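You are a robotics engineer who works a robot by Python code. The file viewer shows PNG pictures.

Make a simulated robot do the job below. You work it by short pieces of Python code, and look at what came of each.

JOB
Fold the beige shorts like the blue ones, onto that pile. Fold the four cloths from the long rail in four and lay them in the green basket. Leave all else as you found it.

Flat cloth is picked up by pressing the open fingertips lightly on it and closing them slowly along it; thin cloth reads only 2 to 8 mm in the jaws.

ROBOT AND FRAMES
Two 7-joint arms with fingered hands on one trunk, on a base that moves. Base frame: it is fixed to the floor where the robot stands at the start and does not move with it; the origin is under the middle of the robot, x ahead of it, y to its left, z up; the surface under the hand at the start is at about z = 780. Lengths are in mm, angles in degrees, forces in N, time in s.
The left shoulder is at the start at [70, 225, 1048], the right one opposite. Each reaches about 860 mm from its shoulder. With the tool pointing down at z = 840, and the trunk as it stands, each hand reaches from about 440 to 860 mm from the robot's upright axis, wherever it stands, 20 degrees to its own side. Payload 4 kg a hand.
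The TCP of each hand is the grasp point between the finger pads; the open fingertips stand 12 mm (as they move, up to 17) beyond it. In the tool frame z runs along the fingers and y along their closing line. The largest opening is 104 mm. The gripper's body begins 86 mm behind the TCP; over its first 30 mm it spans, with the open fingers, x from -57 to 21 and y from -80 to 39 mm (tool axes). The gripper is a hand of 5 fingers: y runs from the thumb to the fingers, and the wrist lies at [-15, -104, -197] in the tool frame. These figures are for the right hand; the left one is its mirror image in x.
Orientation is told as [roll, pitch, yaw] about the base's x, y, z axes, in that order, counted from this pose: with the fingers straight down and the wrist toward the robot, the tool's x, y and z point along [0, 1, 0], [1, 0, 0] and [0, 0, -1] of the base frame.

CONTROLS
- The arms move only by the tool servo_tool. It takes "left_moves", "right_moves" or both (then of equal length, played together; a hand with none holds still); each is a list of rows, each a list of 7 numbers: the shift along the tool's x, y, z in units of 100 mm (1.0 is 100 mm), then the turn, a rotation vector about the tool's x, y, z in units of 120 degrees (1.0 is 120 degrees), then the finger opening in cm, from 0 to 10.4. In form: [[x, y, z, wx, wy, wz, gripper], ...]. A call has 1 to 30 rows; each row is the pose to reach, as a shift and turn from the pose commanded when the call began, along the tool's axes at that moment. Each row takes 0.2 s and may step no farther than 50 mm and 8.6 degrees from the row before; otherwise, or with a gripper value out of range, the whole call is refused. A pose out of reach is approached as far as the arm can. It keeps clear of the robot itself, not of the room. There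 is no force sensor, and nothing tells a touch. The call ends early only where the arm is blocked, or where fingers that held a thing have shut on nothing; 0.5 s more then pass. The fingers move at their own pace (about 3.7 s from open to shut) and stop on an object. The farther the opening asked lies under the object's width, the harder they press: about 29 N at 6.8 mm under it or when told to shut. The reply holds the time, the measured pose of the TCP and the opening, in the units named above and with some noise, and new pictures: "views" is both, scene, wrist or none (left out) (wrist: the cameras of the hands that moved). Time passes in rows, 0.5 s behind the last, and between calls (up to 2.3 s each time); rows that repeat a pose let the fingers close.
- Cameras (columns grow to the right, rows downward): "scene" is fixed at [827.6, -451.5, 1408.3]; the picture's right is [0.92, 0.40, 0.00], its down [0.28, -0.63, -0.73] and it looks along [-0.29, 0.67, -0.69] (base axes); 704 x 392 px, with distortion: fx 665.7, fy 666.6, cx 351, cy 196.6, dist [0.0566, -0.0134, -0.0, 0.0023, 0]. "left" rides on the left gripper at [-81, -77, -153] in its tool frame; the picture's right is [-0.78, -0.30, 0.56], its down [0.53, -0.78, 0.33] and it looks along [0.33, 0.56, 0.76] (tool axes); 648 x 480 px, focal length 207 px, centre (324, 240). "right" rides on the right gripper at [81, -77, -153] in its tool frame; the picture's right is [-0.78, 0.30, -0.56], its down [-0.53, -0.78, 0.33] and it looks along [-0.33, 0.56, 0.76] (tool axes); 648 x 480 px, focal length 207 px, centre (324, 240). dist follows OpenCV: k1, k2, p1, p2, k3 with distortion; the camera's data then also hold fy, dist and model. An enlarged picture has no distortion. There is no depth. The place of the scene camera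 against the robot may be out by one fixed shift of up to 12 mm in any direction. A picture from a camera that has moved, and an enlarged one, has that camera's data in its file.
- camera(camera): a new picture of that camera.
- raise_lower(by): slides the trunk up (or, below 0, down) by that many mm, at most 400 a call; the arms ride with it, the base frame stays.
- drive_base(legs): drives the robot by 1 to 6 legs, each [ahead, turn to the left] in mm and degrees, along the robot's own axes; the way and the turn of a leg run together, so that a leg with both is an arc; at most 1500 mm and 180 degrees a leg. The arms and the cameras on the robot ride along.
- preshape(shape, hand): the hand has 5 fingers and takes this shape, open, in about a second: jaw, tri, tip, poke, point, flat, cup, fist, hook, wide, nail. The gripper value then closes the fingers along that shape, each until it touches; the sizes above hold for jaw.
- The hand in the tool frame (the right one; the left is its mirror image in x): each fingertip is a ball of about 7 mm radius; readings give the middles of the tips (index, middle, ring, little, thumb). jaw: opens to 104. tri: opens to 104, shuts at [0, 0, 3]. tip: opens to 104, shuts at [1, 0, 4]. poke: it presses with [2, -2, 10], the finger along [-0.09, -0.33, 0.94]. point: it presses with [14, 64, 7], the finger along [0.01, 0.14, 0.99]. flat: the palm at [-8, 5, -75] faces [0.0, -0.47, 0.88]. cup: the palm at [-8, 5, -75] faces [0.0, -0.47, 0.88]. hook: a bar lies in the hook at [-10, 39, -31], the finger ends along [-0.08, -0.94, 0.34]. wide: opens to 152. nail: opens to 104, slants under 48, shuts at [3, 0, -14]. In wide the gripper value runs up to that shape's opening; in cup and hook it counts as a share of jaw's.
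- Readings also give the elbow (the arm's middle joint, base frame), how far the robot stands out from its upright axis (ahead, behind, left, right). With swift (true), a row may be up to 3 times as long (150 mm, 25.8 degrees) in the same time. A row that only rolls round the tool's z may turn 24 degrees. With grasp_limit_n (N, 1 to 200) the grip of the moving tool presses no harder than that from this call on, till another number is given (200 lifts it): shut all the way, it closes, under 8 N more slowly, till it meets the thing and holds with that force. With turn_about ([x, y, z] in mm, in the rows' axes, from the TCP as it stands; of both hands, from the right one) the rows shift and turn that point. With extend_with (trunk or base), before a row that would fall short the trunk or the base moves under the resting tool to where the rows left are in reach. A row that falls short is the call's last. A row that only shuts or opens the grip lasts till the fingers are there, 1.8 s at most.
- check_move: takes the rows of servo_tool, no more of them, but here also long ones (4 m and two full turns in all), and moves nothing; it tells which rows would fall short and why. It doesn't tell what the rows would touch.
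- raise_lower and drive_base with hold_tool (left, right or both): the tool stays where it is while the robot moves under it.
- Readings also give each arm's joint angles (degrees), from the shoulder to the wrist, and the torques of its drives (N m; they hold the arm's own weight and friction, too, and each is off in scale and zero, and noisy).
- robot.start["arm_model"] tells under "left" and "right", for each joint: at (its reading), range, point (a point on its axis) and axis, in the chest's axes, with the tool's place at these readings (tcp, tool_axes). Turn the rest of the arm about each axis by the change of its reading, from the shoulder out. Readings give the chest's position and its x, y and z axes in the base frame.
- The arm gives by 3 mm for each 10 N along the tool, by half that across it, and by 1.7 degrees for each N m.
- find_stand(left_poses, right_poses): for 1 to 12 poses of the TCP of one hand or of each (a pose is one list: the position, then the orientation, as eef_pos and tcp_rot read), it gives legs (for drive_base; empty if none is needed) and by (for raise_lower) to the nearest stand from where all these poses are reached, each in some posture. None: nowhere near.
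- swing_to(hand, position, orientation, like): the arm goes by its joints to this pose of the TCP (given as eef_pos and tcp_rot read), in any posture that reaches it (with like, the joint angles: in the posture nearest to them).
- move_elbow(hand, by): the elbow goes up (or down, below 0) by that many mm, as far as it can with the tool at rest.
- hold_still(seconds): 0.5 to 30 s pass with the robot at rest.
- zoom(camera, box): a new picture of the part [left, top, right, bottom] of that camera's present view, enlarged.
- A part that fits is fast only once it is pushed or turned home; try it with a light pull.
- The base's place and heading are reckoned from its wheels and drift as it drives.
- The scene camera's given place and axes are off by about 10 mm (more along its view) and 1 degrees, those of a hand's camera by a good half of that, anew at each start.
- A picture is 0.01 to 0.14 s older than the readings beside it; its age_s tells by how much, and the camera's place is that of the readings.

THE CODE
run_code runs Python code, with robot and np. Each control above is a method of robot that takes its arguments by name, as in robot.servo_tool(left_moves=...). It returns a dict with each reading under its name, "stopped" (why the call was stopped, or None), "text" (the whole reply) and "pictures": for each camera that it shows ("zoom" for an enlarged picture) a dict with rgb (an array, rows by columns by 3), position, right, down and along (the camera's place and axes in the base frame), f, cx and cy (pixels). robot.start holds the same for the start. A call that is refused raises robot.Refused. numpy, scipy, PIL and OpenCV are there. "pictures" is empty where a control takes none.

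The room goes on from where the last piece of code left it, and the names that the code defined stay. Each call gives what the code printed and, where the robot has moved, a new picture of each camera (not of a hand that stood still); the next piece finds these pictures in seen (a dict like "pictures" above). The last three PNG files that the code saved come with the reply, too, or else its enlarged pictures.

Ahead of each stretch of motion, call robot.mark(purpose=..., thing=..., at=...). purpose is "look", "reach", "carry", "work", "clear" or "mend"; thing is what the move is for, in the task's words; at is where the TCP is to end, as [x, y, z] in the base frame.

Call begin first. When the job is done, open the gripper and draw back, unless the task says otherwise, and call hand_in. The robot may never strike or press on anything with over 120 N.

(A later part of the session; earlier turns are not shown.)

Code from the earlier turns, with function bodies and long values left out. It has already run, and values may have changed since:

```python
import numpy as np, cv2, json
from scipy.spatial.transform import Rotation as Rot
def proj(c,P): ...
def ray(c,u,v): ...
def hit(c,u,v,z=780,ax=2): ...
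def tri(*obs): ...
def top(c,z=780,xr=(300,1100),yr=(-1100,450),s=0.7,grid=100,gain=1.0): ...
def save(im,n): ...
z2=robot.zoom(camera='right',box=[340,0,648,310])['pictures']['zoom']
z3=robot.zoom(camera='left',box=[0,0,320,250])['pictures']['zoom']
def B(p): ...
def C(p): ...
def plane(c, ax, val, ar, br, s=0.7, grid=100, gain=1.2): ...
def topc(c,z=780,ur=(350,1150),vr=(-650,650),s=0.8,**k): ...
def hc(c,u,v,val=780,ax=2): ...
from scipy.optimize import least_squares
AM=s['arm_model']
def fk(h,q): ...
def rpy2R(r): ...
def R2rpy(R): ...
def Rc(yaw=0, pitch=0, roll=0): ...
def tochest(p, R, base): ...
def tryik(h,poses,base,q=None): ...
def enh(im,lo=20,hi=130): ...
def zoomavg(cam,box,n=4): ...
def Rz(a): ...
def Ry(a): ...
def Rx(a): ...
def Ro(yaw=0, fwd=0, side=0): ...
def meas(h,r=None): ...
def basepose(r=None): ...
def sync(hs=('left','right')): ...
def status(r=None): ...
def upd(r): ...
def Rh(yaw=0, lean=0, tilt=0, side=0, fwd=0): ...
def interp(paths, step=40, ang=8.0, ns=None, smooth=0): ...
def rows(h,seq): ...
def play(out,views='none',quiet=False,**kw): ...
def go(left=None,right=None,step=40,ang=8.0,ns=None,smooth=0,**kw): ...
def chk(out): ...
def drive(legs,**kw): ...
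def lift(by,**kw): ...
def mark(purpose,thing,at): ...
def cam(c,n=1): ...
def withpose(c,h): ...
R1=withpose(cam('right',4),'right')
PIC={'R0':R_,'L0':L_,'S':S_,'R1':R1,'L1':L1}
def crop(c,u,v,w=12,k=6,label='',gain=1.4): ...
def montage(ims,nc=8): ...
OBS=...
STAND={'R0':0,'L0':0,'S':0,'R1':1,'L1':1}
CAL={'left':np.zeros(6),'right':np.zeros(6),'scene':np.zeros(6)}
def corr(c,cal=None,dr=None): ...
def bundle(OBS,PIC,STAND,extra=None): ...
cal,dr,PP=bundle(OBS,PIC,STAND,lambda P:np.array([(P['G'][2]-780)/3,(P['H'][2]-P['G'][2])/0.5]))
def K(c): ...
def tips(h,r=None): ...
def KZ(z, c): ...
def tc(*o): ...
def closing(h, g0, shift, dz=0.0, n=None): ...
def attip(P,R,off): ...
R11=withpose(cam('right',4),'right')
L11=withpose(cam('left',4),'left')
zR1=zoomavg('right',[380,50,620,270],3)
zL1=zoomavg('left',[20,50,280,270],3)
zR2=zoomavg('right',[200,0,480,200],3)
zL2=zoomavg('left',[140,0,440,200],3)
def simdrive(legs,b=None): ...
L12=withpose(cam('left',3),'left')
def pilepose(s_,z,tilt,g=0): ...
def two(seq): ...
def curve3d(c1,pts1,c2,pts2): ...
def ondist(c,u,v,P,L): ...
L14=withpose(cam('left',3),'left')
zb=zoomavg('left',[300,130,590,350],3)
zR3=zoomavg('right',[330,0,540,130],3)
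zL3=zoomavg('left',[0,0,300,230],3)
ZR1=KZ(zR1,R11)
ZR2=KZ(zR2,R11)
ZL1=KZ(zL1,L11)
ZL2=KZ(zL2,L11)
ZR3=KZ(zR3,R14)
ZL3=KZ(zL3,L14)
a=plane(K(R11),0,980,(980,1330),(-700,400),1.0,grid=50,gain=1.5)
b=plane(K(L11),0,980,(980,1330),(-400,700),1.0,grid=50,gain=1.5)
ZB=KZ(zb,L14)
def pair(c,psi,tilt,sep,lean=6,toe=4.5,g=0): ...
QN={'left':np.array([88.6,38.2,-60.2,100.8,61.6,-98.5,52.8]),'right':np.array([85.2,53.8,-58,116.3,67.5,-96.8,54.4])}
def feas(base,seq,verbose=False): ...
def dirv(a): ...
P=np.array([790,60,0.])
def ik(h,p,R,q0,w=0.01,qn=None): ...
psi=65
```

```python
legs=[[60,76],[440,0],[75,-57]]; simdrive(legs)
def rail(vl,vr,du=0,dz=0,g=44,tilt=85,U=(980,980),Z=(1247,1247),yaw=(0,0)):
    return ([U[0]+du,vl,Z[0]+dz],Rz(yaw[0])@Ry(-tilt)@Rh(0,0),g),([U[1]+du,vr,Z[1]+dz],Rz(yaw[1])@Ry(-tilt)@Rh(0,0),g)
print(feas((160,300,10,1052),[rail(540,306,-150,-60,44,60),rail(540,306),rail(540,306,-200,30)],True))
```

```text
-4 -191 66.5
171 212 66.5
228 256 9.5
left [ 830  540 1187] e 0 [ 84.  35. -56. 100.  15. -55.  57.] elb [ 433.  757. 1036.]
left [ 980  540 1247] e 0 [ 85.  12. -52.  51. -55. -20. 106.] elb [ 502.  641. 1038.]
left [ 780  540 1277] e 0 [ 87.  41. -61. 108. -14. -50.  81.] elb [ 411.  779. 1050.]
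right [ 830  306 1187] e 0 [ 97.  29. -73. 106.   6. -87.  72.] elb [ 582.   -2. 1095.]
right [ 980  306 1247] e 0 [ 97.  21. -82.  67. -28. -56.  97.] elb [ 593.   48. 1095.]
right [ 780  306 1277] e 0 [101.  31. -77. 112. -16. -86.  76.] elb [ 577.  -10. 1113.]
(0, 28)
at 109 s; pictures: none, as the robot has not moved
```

```python
legs=[[20,80],[510,0],[40,-60]]; simdrive(legs)
mark('reach','red checked cloth',[980,306,1247])
r=drive(legs)
Sx=withpose(cam('scene',2),None); R15=withpose(cam('right',2),'right'); L15=withpose(cam('left',2),'left')
out=interp(two([rail(520,290,-230,-110,50,50),rail(540,306,-110,0,44,85)]),step=40,ang=7.5,smooth=2); chk(out)
r=play(out)
R16=withpose(cam('right',3),'right'); L16=withpose(cam('left',3),'left')
```

```text
-37 -209 70.5
133 272 70.5
162 297 10.5
left [701.8 395.7 970.1] dev [0. 0. 0.] ang 0.0 grip 61.0 q [88, 37, -70, 123, 51, -93, 77] elb [ 497.  713. 1050.]
right [725.4 207.7 970.1] dev [0. 0. 0.] ang 0.0 grip 61.5 q [68, 36, -46, 123, 46, -98, 57] elb [ 549. -104.  961.]
base [ 189.1  279.7    4.5 1052. ] t 118.4 stopped None
11 rows; every row is in reach
left fingertips at the last pose, as now bent (base frame): [[997.0, 247.0, 1285.0], [1002.0, 263.0, 1285.0], [1004.0, 280.0, 1285.0], [996.0, 298.0, 1288.0], [991.0, 255.0, 1208.0]]
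right fingertips at the last pose, as now bent (base frame): [[930.0, 36.0, 1285.0], [925.0, 19.0, 1285.0], [916.0, 4.0, 1285.0], [901.0, -6.0, 1286.0], [921.0, 32.0, 1208.0]]
left [ 870.2  539.7 1246.8] dev [ 0.2 -0.3 -0.2] ang 0.1 grip 44.4 q [80, 45, -57, 100, -21, -42, 84] elb [ 464.  747. 1022.]
right [ 871.5  305.6 1245.9] dev [ 1.5 -0.4 -1.1] ang 0.3 grip 44.2 q [92, 18, -73, 94, -26, -74, 80] elb [ 602.   -0. 1067.]
base [ 189.1  279.7    4.5 1051.2] t 121.7 stopped None
at 122 s; pictures: scene, right, left
```

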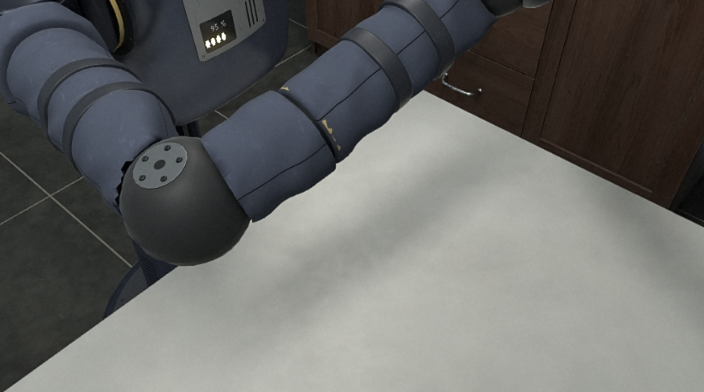

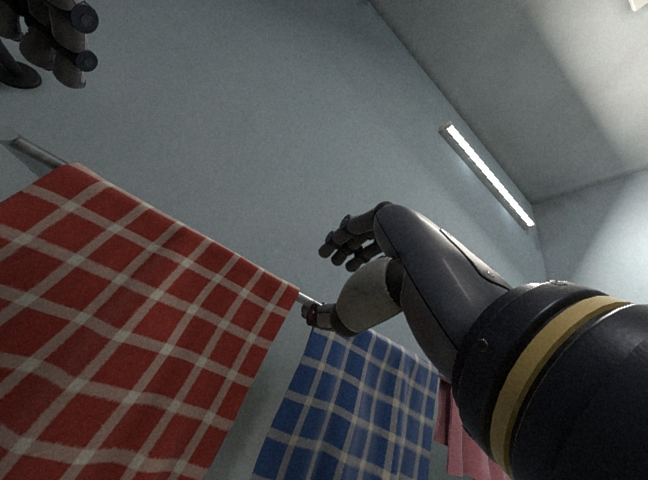

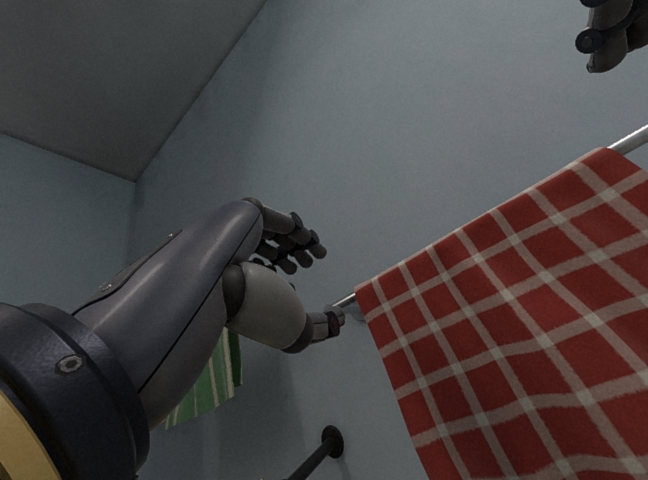

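```python
save(np.hstack([enh(L15['rgb'],0,170),enh(R15['rgb'],0,170)]),'a')
zR4=zoomavg('right',[250,250,370,340],3); zL4=zoomavg('left',[300,250,420,340],3)
zR5=zoomavg('right',[0,120,120,210],3); zL5=zoomavg('left',[540,110,648,191],3)
save(np.vstack([np.hstack([enh(zL4['rgb'],0,150),enh(zR4['rgb'],0,150)]),np.hstack([enh(zR5['rgb'],0,150),enh(zL5['rgb'],0,150)])]),'b')
print(zL4['rgb'].shape)
```

```text
(480, 648, 3)
at 122 s; pictures: a.png, b.png
```

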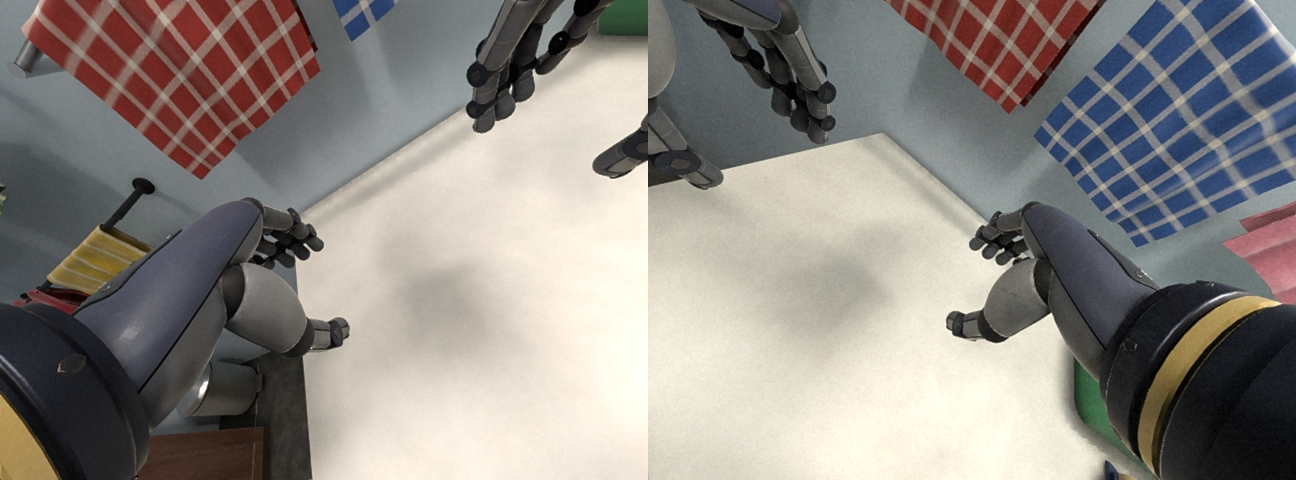

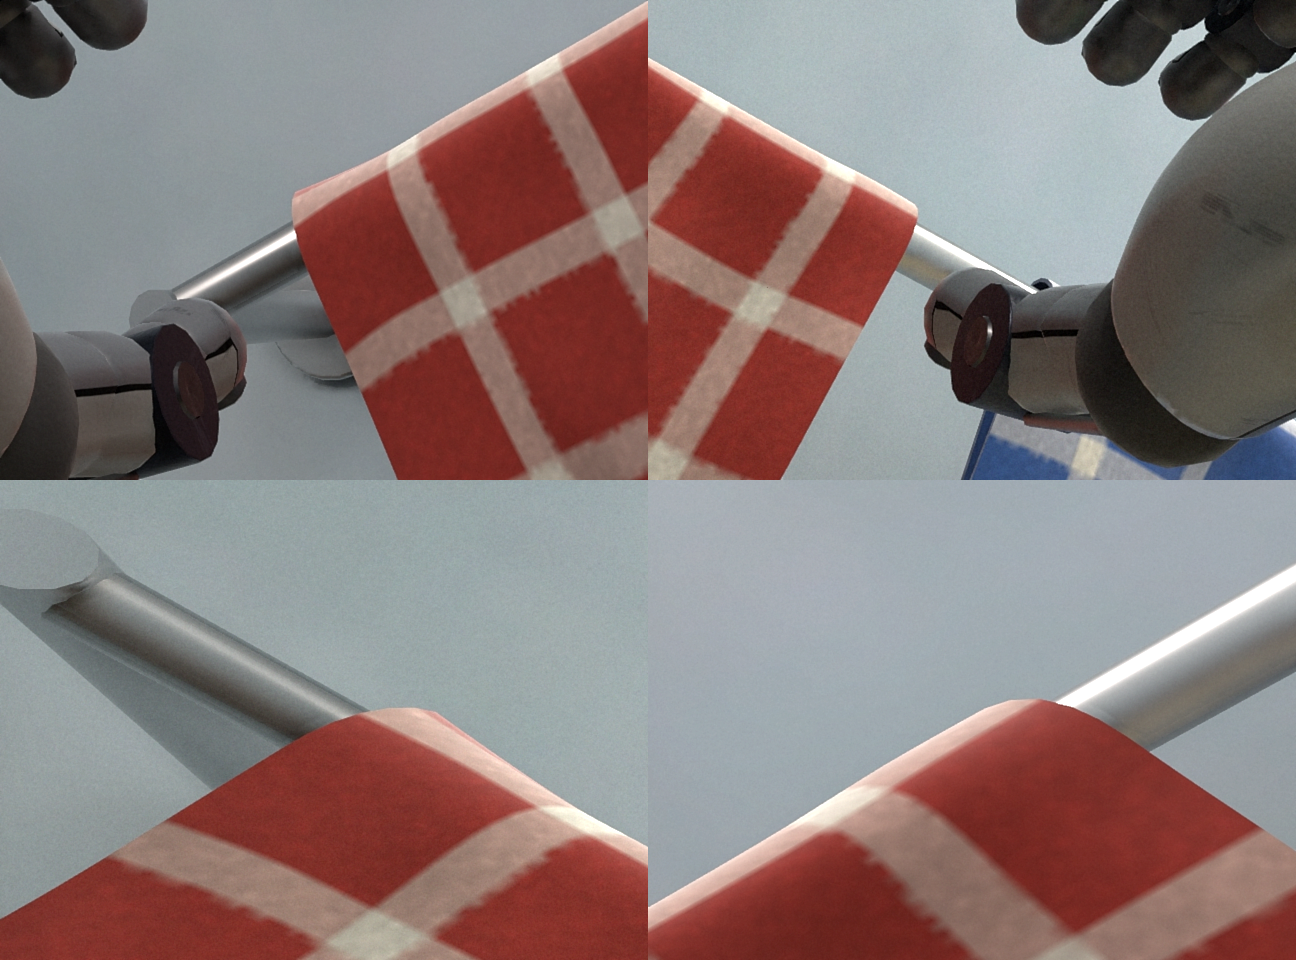

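```python
ZR4=KZ(zR4,R16); ZR5=KZ(zR5,R16); ZL4=KZ(zL4,L16); ZL5=KZ(zL5,L16)
print('cap',tc((K(L15),19,71),(ZR5,40,68),(ZL4,152,310)),tc((K(L15),19,71),(ZL4,152,310)),tc((ZR5,40,68),(ZL4,152,310)))
print('checkL',tc((ZL4,463,303),(ZR5,375,452)),'checkR',tc((ZR4,112,303),(ZL5,425,476)))
print('red FR',tc((K(L15),320,70),(K(R15),361,113)),'blue FL',tc((K(L15),351,42),(K(R15),386,133)))
print('table back-left',hc(K(R15),234,133),'was',C(PP['H']))
def railpt(c,a,b):
    # a,b: pixels on the two silhouette lines of the rail -> mid ray and apparent angle
    (o,d1),(_,d2)=ray(c,*a),ray(c,*b); d1=C(d1);d2=C(d2);o=C(o)
    e1=np.arctan2(d1[2],d1[0]); e2=np.arctan2(d2[2],d2[0]); e=(e1+e2)/2; h=abs(e1-e2)/2
    return o[[0,2]],e,h
obs=[railpt(ZL4,(250,251),(280,277)),railpt(ZR4,(300,243),(270,284)),railpt(ZR5,(250,162),(215,216)),railpt(ZL5,(560,135),(590,222)),railpt(K(L15),(22,49),(38,57))]
for o,e,h in obs:
    D=8/np.sin(h); print(o,np.degrees(e).round(2),np.degrees(h).round(2),'r=8:',(o+D*np.array([np.cos(e),np.sin(e)])),'z=1247: u',round(o[0]+(1247-o[1])/np.tan(e),1))
for u in (975,985): print(u,'edges',hc(ZL4,298,240,u-9,0),hc(ZR5,320,245,u-9,0),hc(ZR4,262,240,u-9,0),hc(ZL5,460,240,u-9,0))
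```

```text
cap ([1000.0, 613.0, 1253.0], [3.0, 1.6, 2.2]) ([999.0, 611.0, 1252.0], [2.5, 2.5]) ([989.0, 605.0, 1252.0], [0.2, 0.2])
checkL ([981.0, 526.0, 1219.0], [1.1, 1.1]) checkR ([971.0, 310.0, 1219.0], [0.7, 0.7])
red FR ([976.0, 296.0, 1040.0], [0.7, 0.7]) blue FL ([970.0, 246.0, 1043.0], [2.3, 2.3])
table back-left [1090.2  550.6  780. ] was [1095.9  560.5  780.1]
[ 720.1 1188.1] 12.48 0.95 r=8: [1193.4 1292.9] z=1247: u 986.1
[ 707.9 1179.9] 14.0 1.3 r=8: [1051.2 1265.5] z=1247: u 976.9
[ 707.9 1179.9] 13.91 1.1 r=8: [1113.3 1280.3] z=1247: u 978.7
[ 720.1 1188.1] 12.9 1.34 r=8: [1053.2 1264.4] z=1247: u 977.3
[ 603.2 1101.6] 20.45 0.76 r=8: [1170.5 1313.2] z=1247: u 993.1
975 edges [ 966.   549.9 1243.7] [ 966.   546.7 1242.8] [ 966.   284.5 1246.5] [ 966.   288.  1244.6]
985 edges [ 976.   553.5 1246. ] [ 976.   552.8 1245.2] [ 976.   280.5 1249.1] [ 976.   281.  1246.9]
at 122 s; pictures: none, as the robot has not moved
```

```python
def overlay(c,im=None,hands=('left','right'),r=None):
    im=(enh(c['rgb'],0,130) if im is None else im).copy()
    for h in hands:
        for t in tips(h,r):
            uv=proj(c,B(t))
            if np.isfinite(uv).all():
                ang=np.linspace(0,2*np.pi,30); d=B(t)-c['position']; d/=np.linalg.norm(d); e1=np.cross(d,[0.1,0.2,1]); e1/=np.linalg.norm(e1); e2=np.cross(d,e1)
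                ring=proj(c,B(t)+7*(np.outer(np.cos(ang),e1)+np.outer(np.sin(ang),e2)))
                if np.isfinite(ring).all() and np.abs(ring).max()<5000: cv2.polylines(im,[ring.round().astype(np.int32)],True,(0,255,0),1)
    return im
zs=[(zoomavg('left',[270,215,370,345],2),L16),(zoomavg('right',[278,215,378,345],2),R16),(zoomavg('right',[20,30,120,105],2),R16),(zoomavg('left',[548,15,648,90],2),L16)]
ims=[overlay(KZ(z,c)) for z,c in zs]
save(np.vstack([np.hstack(ims[:2]),np.hstack(ims[2:])]),'a')
```

```text
at 122 s; pictures: a.png
```

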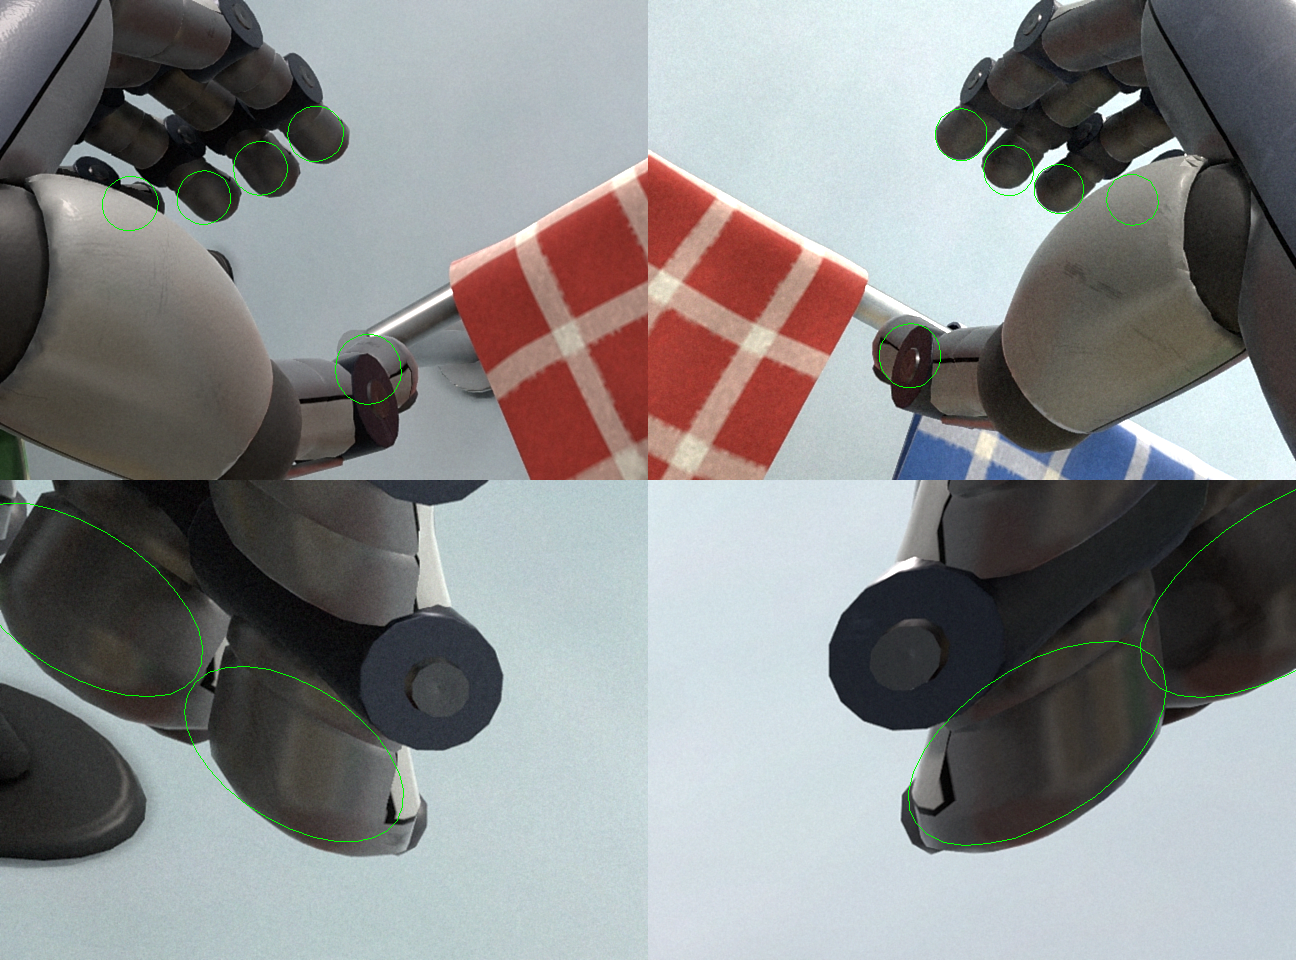

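```python
def nm(z,h): d=dict(z); d['cam']=h; return d
PIC.update({'zR1':nm(zR1,'right'),'zR2':nm(zR2,'right'),'zL1':nm(zL1,'left'),'zL2':nm(zL2,'left'),'zR3':nm(zR3,'right'),'zL3':nm(zL3,'left'),'L12':L12,'R15':R15,'L15':L15,
 'zR4':nm(zR4,'right'),'zR5':nm(zR5,'right'),'zL4':nm(zL4,'left'),'zL5':nm(zL5,'left'),'z2':nm(z2,'right'),'z3':nm(z3,'left')})
STAND.update({'zR1':2,'zR2':2,'zL1':2,'zL2':2,'zR3':3,'zL3':3,'L12':3,'R15':4,'L15':4,'zR4':4,'zR5':4,'zL4':4,'zL5':4,'z2':0,'z3':0})
OBS['H']['R15']=(234,133)
OBS.update({'pFL':{'zR1':(114,274),'zL3':(334,297),'zL2':(561,74),'z2':(411,167),'R15':(575,244)},'pBL':{'zR1':(139,233),'zL2':(523,27),'z2':(442,135)},
'pFR':{'zR1':(299,441),'zL3':(485,144),'zR3':(85,77),'z2':(510,331)},'tFL':{'zR1':(336,458),'zL3':(511,103),'zR3':(145,116),'z2':(535,352)},
'tFR':{'zR3':(365,343),'L12':(253,122)},'bFR':{'zR2':(346,434),'zL3':(371,391),'zL2':(524,250),'z2':(305,181),'R15':(488,247)},'bBR':{'zR2':(389,403),'zL3':(347,355)},
'bFL':{'zR2':(106,213),'zL2':(274,413),'R1':(470,193),'L15':(351,42),'R15':(386,133)},'rFR':{'zR2':(50,168),'R1':(454,166),'L15':(320,70),'R15':(361,113)},
'rFL':{'z3':(415,181),'R1':(386,45),'L15':(200,179)},'rBR':{'zR2':(83,155),'zL2':(231,414),'R1':(472,165)},
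'cap':{'L15':(19,71),'zR5':(40,68),'zL4':(152,310),'zL1':(80,380)},'cL':{'zL4':(463,303),'zR5':(375,452),'zL1':(160,370)},'cR':{'zR4':(112,303),'zL5':(425,476),'zL1':(343,187)},'capR':{'zR3':(586,206),'L12':(221,53)}})
tl,tr_=B(tips('left')),B(tips('right'))
FIX=[(nm(zs[0][0],'left'),tl[0],(322,136)),(nm(zs[0][0],'left'),tl[1],(272,171)),(nm(zs[0][0],'left'),tl[2],(213,196)),(nm(zs[1][0],'right'),tr_[0],(313,134)),(nm(zs[1][0],'right'),tr_[1],(360,164)),(nm(zs[1][0],'right'),tr_[2],(411,186)),
 (nm(zs[2][0],'right'),tl[0],(308,286)),(nm(zs[3][0],'left'),tr_[0],(387,268))]
def bundle(OBS,PIC,STAND,extra=None):
    names=list(OBS); st=sorted(set(STAND.values())-{0})
    P=np.array([tri(*[(K(PIC[p]),*uv) for p,uv in OBS[k].items()])[0] for k in names])
    x0=np.r_[CAL['left'],CAL['right'],CAL['scene'],np.zeros(3*len(st)),P.ravel()]
    def un(x): return dict(zip(('left','right','scene'),x[:18].reshape(3,6))),dict(zip(st,x[18:18+3*len(st)].reshape(-1,3))),dict(zip(names,x[18+3*len(st):].reshape(-1,3)))
    def sg(c): return 0.8 if c['cam']=='scene' else (0.5 if c['f']<300 else 0.35*c['f']/207)
    def f(x):
        cal,dr,P=un(x); cs={p:corr(c,cal[c['cam']],dr.get(STAND[p])) for p,c in PIC.items()}
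        e=[(proj(cs[p],P[k])-uv)/sg(PIC[p]) for k in names for p,uv in OBS[k].items()]
        e+=[(proj(corr(c,cal[c['cam']]),X)-uv)/(c['f']/207*0.8) for c,X,uv in FIX]
        e+= [cal['left']/[4,4,4,.5,.5,.5],cal['right']/[4,4,4,.5,.5,.5],cal['scene']/[10,10,14,.7,.7,.7]]+[d/[10,10,1] for d in dr.values()]
        if extra: e.append(extra(P))
        return np.nan_to_num(np.concatenate(e))
    r=least_squares(f,x0,loss='soft_l1',max_nfev=40); cal,dr,P=un(r.x); print('cost',r.cost,len(r.fun))
    return cal,dr,P
cal,dr,PP=bundle(OBS,PIC,STAND,lambda P:np.array([(P['G'][2]-780)/0.5,(P['H'][2]-780)/0.5]))
np.set_printoptions(precision=2); print(cal,dr); np.set_printoptions(precision=1)
def toodo(P,d): return C(Rz(-d[2])@(P-[d[0],d[1],0]))
for k,p in PP.items():
    if len(k)>1 or k in 'GH': print(k,C(p),'now',toodo(p,dr[4]))
```

```text
cost 100.72602269457498 216
{'left': array([-0.18,  0.27,  8.51,  0.28,  0.38,  0.65]), 'right': array([ 1.09,  0.9 , -7.03,  0.52,  0.16, -0.26]), 'scene': array([ 2.76, -4.89, -0.64, -1.13, -0.02, -0.29])} {1: array([ 2.74,  1.72, -0.23]), 2: array([ 7.63,  7.27, -0.44]), 3: array([-3.88,  1.97,  0.07]), 4: array([ 3.02, -3.03,  0.48])}
G [424.7 567.2 780. ] now [425.7 565.6 780. ]
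H [1097.6  560.5  780.1] now [1098.5  553.2  780.1]
pFL [ 977.3  -78.9 1113.8] now [ 972.8  -85.1 1113.8]
pBL [1002.3  -73.3 1145. ] now [ 997.8  -79.8 1145. ]
pFR [ 967.5 -312.3 1112.3] now [ 961.  -318.5 1112.3]
tFL [ 979.9 -359.4 1119.9] now [ 973.  -365.6 1119.9]
tFR [ 964.4 -594.8 1118.2] now [ 955.6 -600.9 1118.2]
bFR [ 976.1  -15.9 1027.2] now [ 972.1  -22.1 1027.2]
bBR [ 989.6  -28.6 1069.8] now [ 985.6  -35.  1069.8]
bFL [ 987.7  249.  1040.6] now [ 986.   242.6 1040.6]
rFR [ 989.3  302.3 1039.2] now [ 988.   296.  1039.2]
rFL [ 983.4  572.  1035.6] now [ 984.4  565.7 1035.6]
rBR [1010.9  291.3 1056.6] now [1009.6  284.7 1056.6]
cap [ 995.3  617.7 1253. ] now [ 996.7  611.2 1253. ]
cL [ 964.3  527.1 1219.1] now [ 965.   520.9 1219.1]
cR [ 984.5  310.1 1220.5] now [ 983.3  303.8 1220.5]
capR [ 963.9 -639.5 1250. ] now [ 954.7 -645.6 1250. ]
at 122 s; pictures: none, as the robot has not moved
```

```python
for k in ('cL','cR'): OBS[k].pop('zL1')
cal,dr,PP=bundle(OBS,PIC,STAND,lambda P:np.array([(P['G'][2]-780)/0.5,(P['H'][2]-780)/0.5]))
np.set_printoptions(precision=2); print(cal,dr); np.set_printoptions(precision=1)
for k in ('cap','cL','cR','rFR','rFL','capR'): print(k,toodo(PP[k],dr[4]))
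CAL.update(cal)
U=(990,982); Z=(1247.5,1247.5)
r=play(interp(two([rail(532,303,-45,0,40,85,U,Z)]),step=20))
R17=withpose(cam('right',2),'right'); L17=withpose(cam('left',2),'left')
zR6=zoomavg('right',[240,230,360,320],3); zL6=zoomavg('left',[290,230,410,320],3)
save(np.hstack([enh(zL6['rgb'],0,150),enh(zR6['rgb'],0,150)]),'b')
```

```text
cost 67.80453789908205 212
{'left': array([-0.48,  0.05,  8.19,  0.18,  0.38,  0.67]), 'right': array([ 1.37,  1.24, -6.69,  0.59,  0.08, -0.32]), 'scene': array([ 2.44, -4.27, -1.06, -1.09, -0.02, -0.36])} {1: array([ 2.34,  2.75, -0.28]), 2: array([ 4.93,  5.28, -0.26]), 3: array([-4.57,  1.15,  0.17]), 4: array([ 2.31, -1.13,  0.36])}
cap [ 992.1  607.8 1251.4]
cL [ 986.8  529.4 1219.3]
cR [ 973.   309.9 1219.1]
rFR [ 983.5  296.3 1039.8]
rFL [ 977.2  561.8 1036.9]
capR [ 960.1 -644.2 1249.9]
left [ 945.3  531.6 1247.5] dev [ 0.3 -0.4  0. ] ang 0.1 grip 39.3 q [82, 34, -56, 81, -30, -32, 89] elb [ 506.  699. 1024.]
right [ 936.7  302.9 1247.5] dev [-0.3 -0.1  0. ] ang 0.2 grip 40.1 q [92, 15, -73, 79, -30, -63, 86] elb [ 604.   19. 1067.]
base [ 189.1  279.7    4.5 1052.5] t 123.6 stopped None
at 124 s; pictures: scene, right, left, b.png
```

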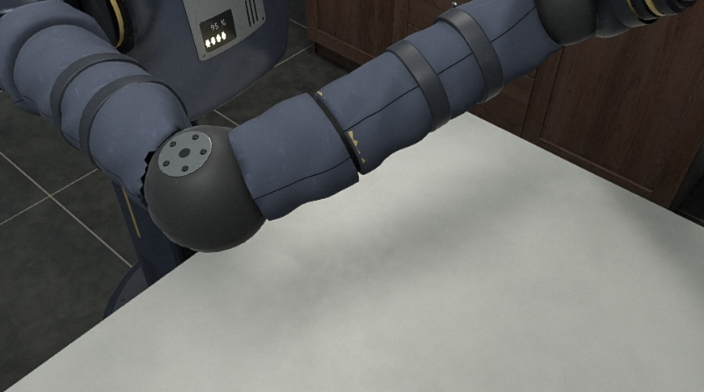

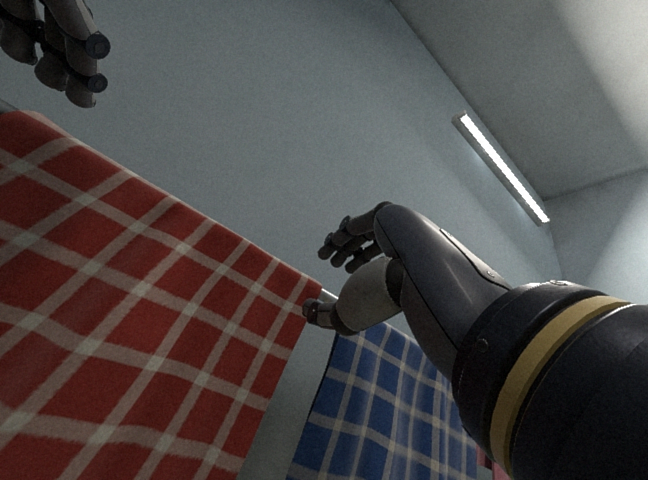

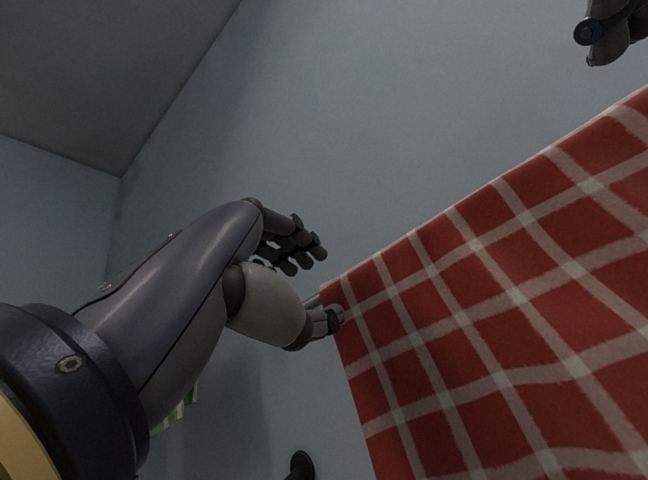

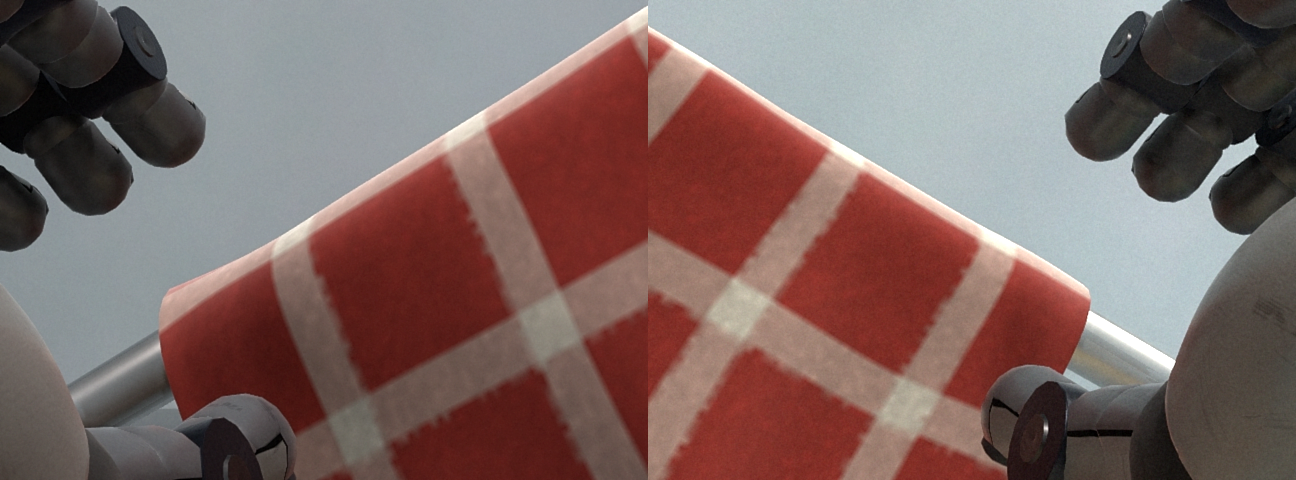

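```python
ZR4=KZ(zR4,R16); ZL4=KZ(zL4,L16); ZR6=KZ(zR6,R17); ZL6=KZ(zL6,L17); ZR5=KZ(zR5,R16); ZL5=KZ(zL5,L16)
print('L check1',tc((ZL4,463,303),(ZL6,357,435)),'check2',tc((ZL4,617,222),(ZL6,548,327)),'top',tc((ZL4,402,152),(ZL6,291,243)),'top2',tc((ZL4,544,70),(ZL6,465,133)))
print('R check1',tc((ZR4,112,303),(ZR6,258,406)),'top',tc((ZR4,190,170),(ZR6,349,245)),'top2',tc((ZR4,63,100),(ZR6,194,155)))
print('L all',tc((ZL4,463,303),(ZL6,357,435),(ZR5,375,452)),'R all',tc((ZR4,112,303),(ZR6,258,406),(ZL5,425,476)))
for a in [railpt(ZL4,(250,251),(280,277)),railpt(ZL6,(120,355),(150,392)),railpt(ZR4,(300,243),(270,284)),railpt(ZR6,(470,330),(440,378))]:
    o,e,h=a; print(o,np.degrees(e).round(2),np.degrees(h).round(2),[round(o[1]+(u-o[0])*np.tan(e),1) for u in (975,980,985,990,995)])
```

```text
L check1 ([982.0, 528.0, 1218.0], [0.0, 0.0]) check2 ([978.0, 490.0, 1218.0], [0.2, 0.2]) top ([982.0, 525.0, 1254.0], [0.3, 0.3]) top2 ([982.0, 486.0, 1254.0], [0.1, 0.1])
R check1 ([979.0, 308.0, 1219.0], [0.2, 0.2]) top ([975.0, 306.0, 1255.0], [0.2, 0.2]) top2 ([980.0, 342.0, 1255.0], [0.1, 0.1])
L all ([987.0, 530.0, 1219.0], [0.5, 0.6, 0.8]) R all ([974.0, 309.0, 1218.0], [0.6, 0.6, 1.0])
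[ 717.9 1187.6] 12.64 0.95 [np.float64(1245.2), np.float64(1246.4), np.float64(1247.5), np.float64(1248.6), np.float64(1249.7)]
[ 792.8 1188.2] 17.38 1.32 [np.float64(1245.2), np.float64(1246.8), np.float64(1248.3), np.float64(1249.9), np.float64(1251.5)]
[ 706.6 1178.9] 14.0 1.3 [np.float64(1245.8), np.float64(1247.1), np.float64(1248.3), np.float64(1249.6), np.float64(1250.8)]
[ 771.9 1180.6] 17.82 1.55 [np.float64(1245.9), np.float64(1247.5), np.float64(1249.1), np.float64(1250.7), np.float64(1252.3)]
at 124 s; pictures: none, as the robot has not moved
```

```python
U=(988,984); Z=(1248.3,1248.5)
mark('reach','red checked cloth',[984,303,1248])
seq=[rail(532,303,-8,0,40,81,U,Z),rail(532,303,0,0,40,80,U,Z),rail(532,303,0,0,4,80,U,Z),rail(532,303,0,0,0,80,U,Z)]
r=play(interp(two(seq),step=[15,5,5,5],ns=[1,2,8,1]),grasp_limit_n=10)
for h in ('left','right'): print(h,tips(h).round(1).tolist())
zR7=zoomavg('right',[260,215,380,305],2); zL7=zoomavg('left',[270,215,390,305],2)
save(np.hstack([enh(zL7['rgb'],0,150),enh(zR7['rgb'],0,150)]),'b')
```

```text
left [ 983.1  531.6 1251.1] dev [-4.9 -0.4  2.8] ang 0.4 grip 15.2 q [87, 29, -59, 69, -24, -28, 85] elb [ 523.  675. 1048.]
right [ 978.8  303.5 1251.2] dev [-5.2  0.5  2.7] ang 0.4 grip 16.7 q [94, 11, -72, 66, -25, -55, 86] elb [ 605.   43. 1084.]
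base [ 189.   279.7    4.5 1053.5] t 128.1 stopped None
left [[989.9, 525.9, 1263.4], [988.6, 542.3, 1264.4], [984.7, 559.8, 1261.7], [973.7, 573.5, 1265.1], [983.3, 530.3, 1241.7]]
right [[983.7, 309.6, 1261.9], [984.3, 292.2, 1264.7], [982.2, 276.8, 1261.6], [968.5, 260.5, 1266.0], [978.1, 304.9, 1242.0]]
at 129 s; pictures: scene, right, left, b.png
```

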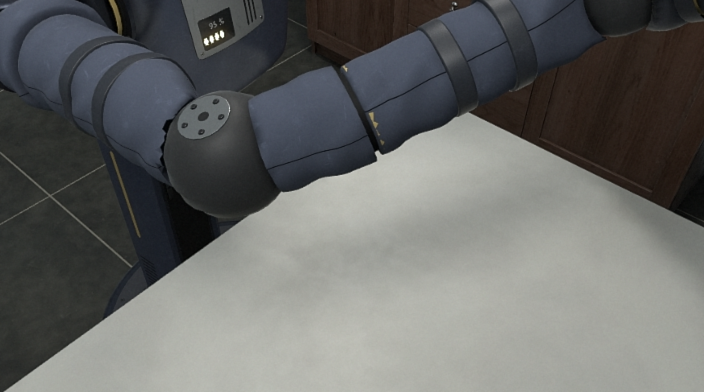

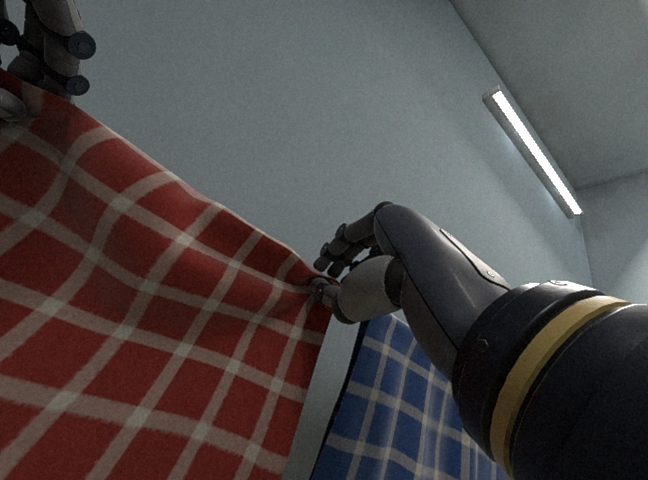

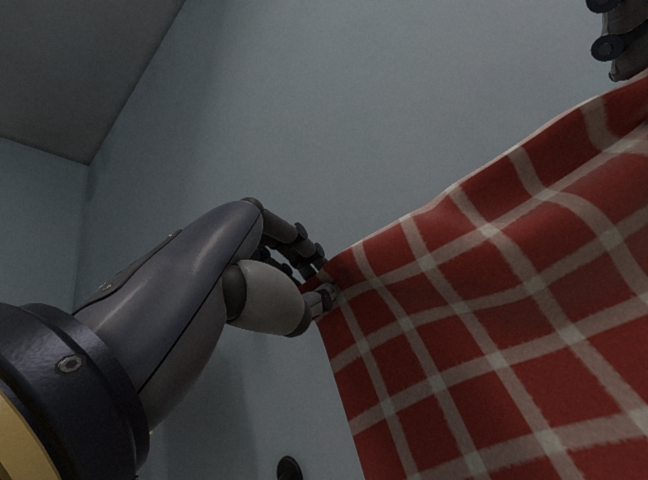

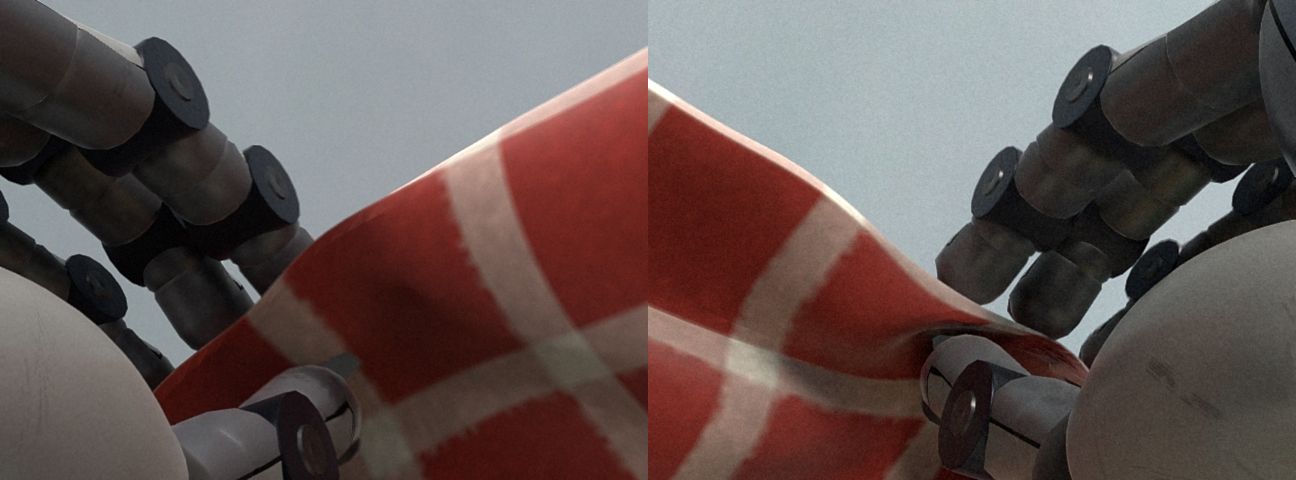

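```python
seq=[rail(532,303,-20,4,0,80,U,Z),rail(532,303,-20,4,0,80,U,Z)]
r=play(interp(two(seq),step=[2.2,5],ns=[1,1]),grasp_limit_n=14)
for h in ('left','right'): print(h,tips(h).round(1).tolist())
zR7=zoomavg('right',[260,215,380,305],2); zL7=zoomavg('left',[270,215,390,305],2)
save(np.hstack([enh(zL7['rgb'],0,150),enh(zR7['rgb'],0,150)]),'b')
```

```text
left [ 968.9  531.9 1252.1] dev [ 0.9 -0.1 -0.2] ang 0.1 grip 2.4 q [88, 32, -62, 74, -21, -31, 85] elb [ 514.  690. 1053.]
right [ 964.7  302.7 1252.8] dev [ 0.7 -0.3  0.3] ang 0.2 grip 6.0 q [94, 12, -72, 71, -23, -58, 83] elb [ 605.   33. 1082.]
base [ 189.1  279.7    4.5 1053.9] t 133.8 stopped None
left [[975.2, 524.9, 1260.4], [972.9, 543.5, 1260.4], [970.8, 558.7, 1255.9], [957.6, 574.8, 1260.0], [969.8, 531.3, 1248.1]]
right [[970.3, 308.2, 1261.1], [969.1, 291.6, 1262.2], [967.3, 276.0, 1257.9], [954.4, 259.4, 1261.9], [964.6, 304.0, 1247.6]]
at 134 s; pictures: scene, right, left, b.png
```

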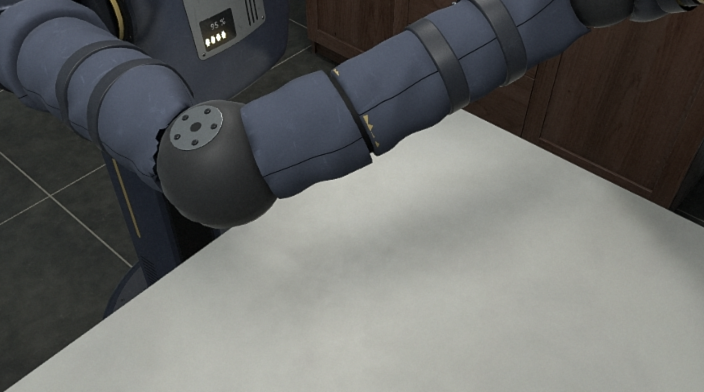

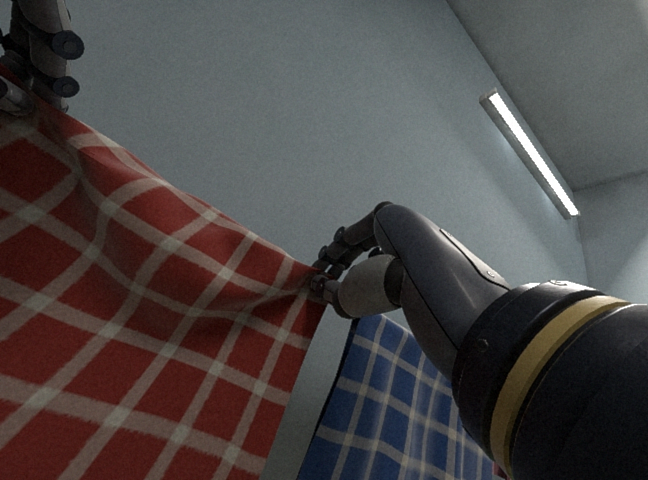

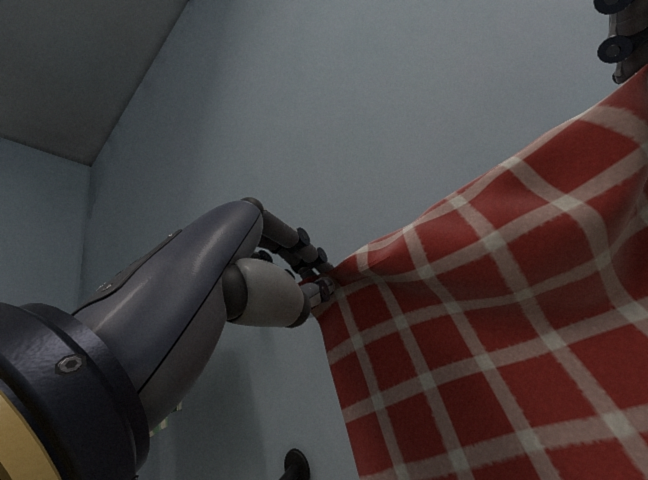

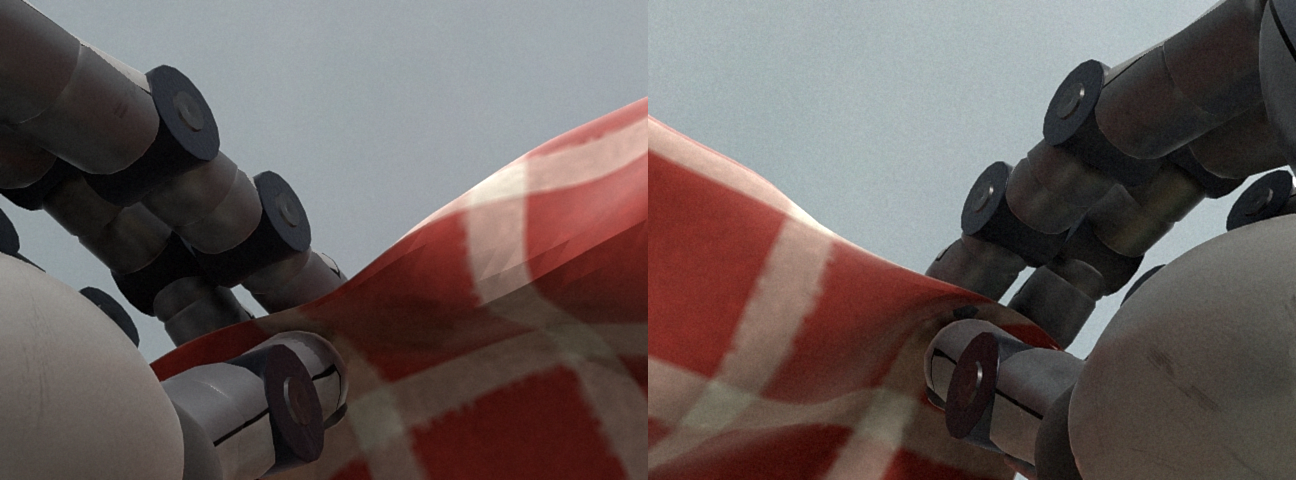

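```python
mark('carry','red checked cloth',[914,303,1268])
seq=[rail(532,303,-21,4,0,80,U,Z),rail(533,302,-70,20,0,76,U,Z)]
r=play(interp(two(seq),step=[5,10],ns=[2,1]),grasp_limit_n=25)
for h in ('left','right'): print(h,tips(h).round(1).tolist())
```

```text
left [ 918.7  532.9 1267.3] dev [ 0.7 -0.1 -1. ] ang 0.4 grip 0.0 q [93, 40, -66, 87, -3, -40, 75] elb [ 487.  724. 1076.]
right [ 913.7  303.4 1268.4] dev [-0.3  1.4 -0.1] ang 0.1 grip 2.3 q [96, 15, -70, 83, -13, -68, 74] elb [ 601.   18. 1095.]
base [ 189.1  279.7    4.5 1051.9] t 136.5 stopped None
left [[923.7, 521.1, 1271.7], [923.2, 543.7, 1274.6], [920.5, 559.6, 1269.4], [907.5, 575.7, 1274.4], [920.5, 533.7, 1265.9]]
right [[918.1, 308.1, 1271.5], [920.7, 291.5, 1277.3], [915.7, 276.3, 1271.7], [903.9, 260.5, 1276.1], [913.9, 297.0, 1266.9]]
at 137 s; pictures: scene, right, left
```

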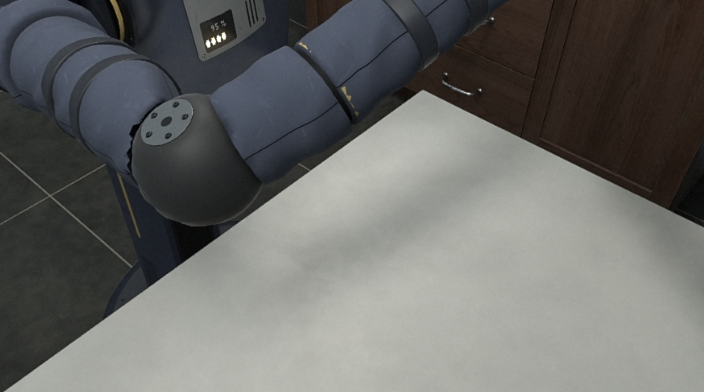

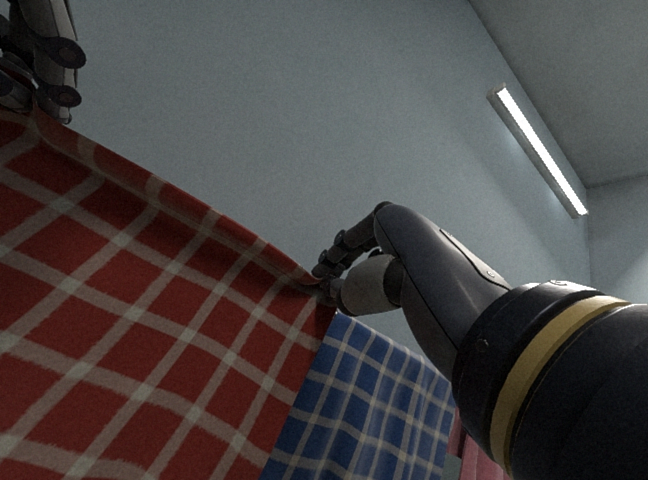

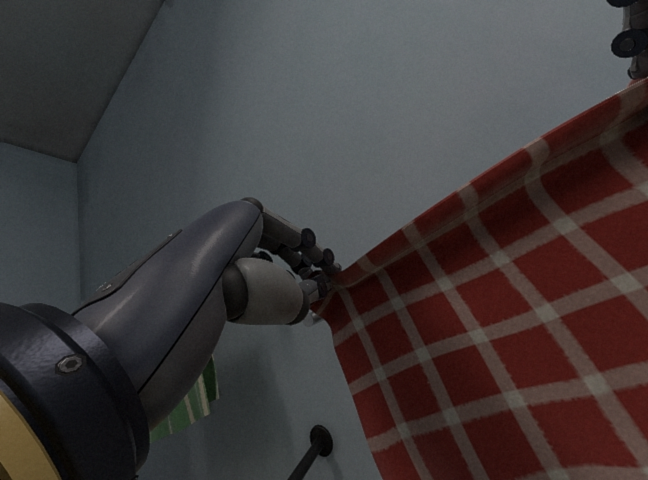

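```python
mark('carry','red checked cloth',[770,302,1340])
seq=[rail(533,302,-150,95,0,68,U,Z),rail(533,302,-205,125,0,60,U,Z),rail(533,302,-225,100,0,55,U,Z)]
out=interp(two(seq),step=[18,14,14],smooth=1); chk(out)
r=play(out)
for h in ('left','right'): print(h,tips(h).round(1).tolist())
```

```text
15 rows; every row is in reach
left fingertips at the last pose, as now bent (base frame): [[890.0, 267.0, 1350.0], [898.0, 288.0, 1353.0], [897.0, 305.0, 1350.0], [893.0, 323.0, 1359.0], [888.0, 280.0, 1347.0]]
right fingertips at the last pose, as now bent (base frame): [[820.0, 65.0, 1350.0], [820.0, 47.0, 1355.0], [809.0, 35.0, 1351.0], [795.0, 22.0, 1360.0], [812.0, 56.0, 1348.0]]
left [ 763.3  532.6 1347.8] dev [ 0.3 -0.4 -0.5] ang 0.2 grip 0.0 q [120, 48, -68, 100, 49, -68, 50] elb [ 419.  754. 1178.]
right [ 758.8  302.3 1348. ] dev [-0.2  0.3 -0.5] ang 0.2 grip 2.3 q [114, 11, -56, 92, 21, -99, 55] elb [ 574.   38. 1194.]
base [ 189.1  279.7    4.5 1051.7] t 140.2 stopped None
left [[769.6, 520.8, 1350.2], [771.4, 543.9, 1352.9], [765.7, 559.3, 1349.1], [755.1, 575.4, 1358.2], [764.5, 533.4, 1345.9]]
right [[764.0, 307.0, 1349.4], [768.5, 290.3, 1355.3], [761.8, 275.2, 1350.4], [752.3, 259.5, 1358.7], [758.5, 296.0, 1346.5]]
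at 140 s; pictures: scene, right, left
```

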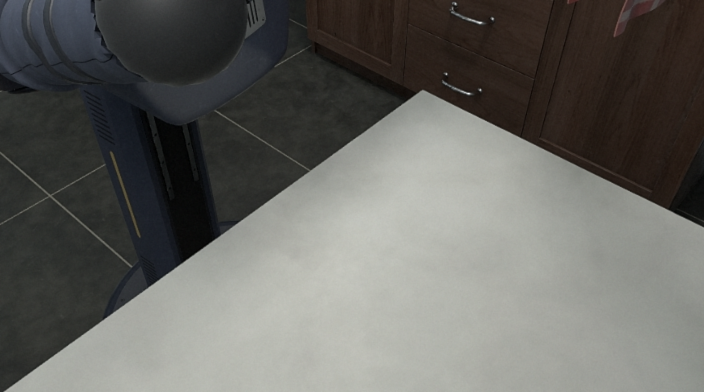

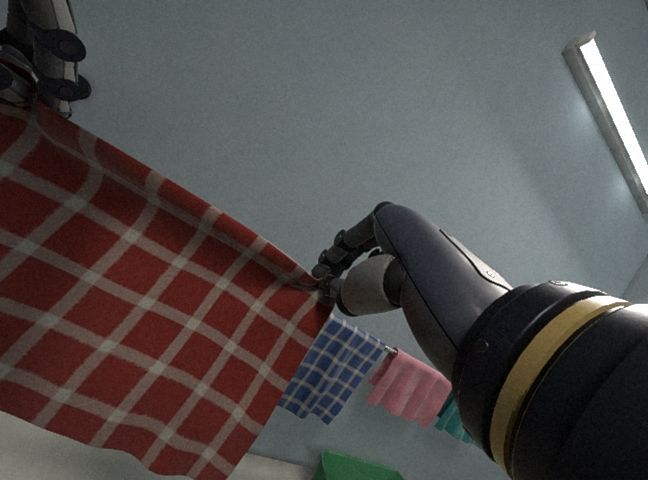

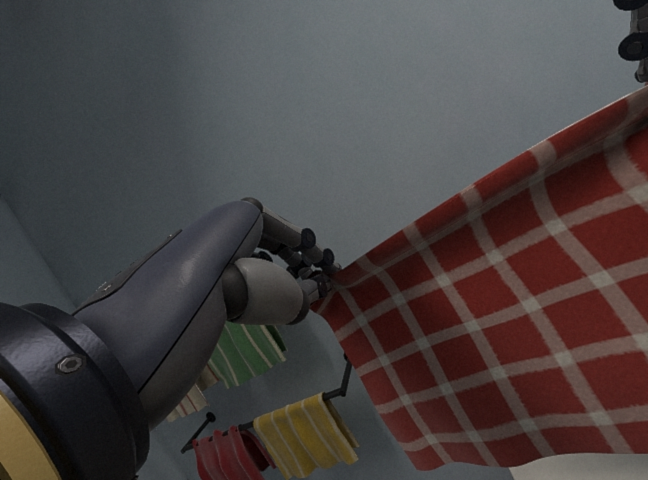

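```python
def laypath(P,psi,Lh,sep,t0=45,t1=35,zt=780):
    P=np.array([P[0],P[1],0.]); d=dirv(psi); f=lambda s_,z,t: pair(P+d*s_+[0,0,zt+z],psi,t,sep,0,0)
    h=Lh/2; n=Lh-8   # n: hanging length under the TCP
    return [f(h+18,n+30,t0),f(h+14,n+2,t0),f(h-10,n-16,t0),f(h-0.5*Lh,0.55*n,t0),f(-h+22,48,(t0+t1)/2),f(-h+6,21,t1)]
PA=(770,120); psiA=-28
seq=laypath(PA,psiA,215,231)
print(feas(basepose(),seq,False))
out=interp(two(seq),step=[35,10,10,18,18,10],ang=6,smooth=1); chk(out)
```

```text
(4, 1)
39 rows; every row is in reach
left fingertips at the last pose, as now bent (base frame): [[778.0, 25.0, 800.0], [796.0, 39.0, 804.0], [803.0, 55.0, 801.0], [810.0, 70.0, 813.0], [782.0, 38.0, 800.0]]
right fingertips at the last pose, as now bent (base frame): [[624.0, -125.0, 801.0], [617.0, -142.0, 805.0], [601.0, -146.0, 802.0], [585.0, -153.0, 814.0], [612.0, -128.0, 800.0]]
at 142 s; pictures: scene
```

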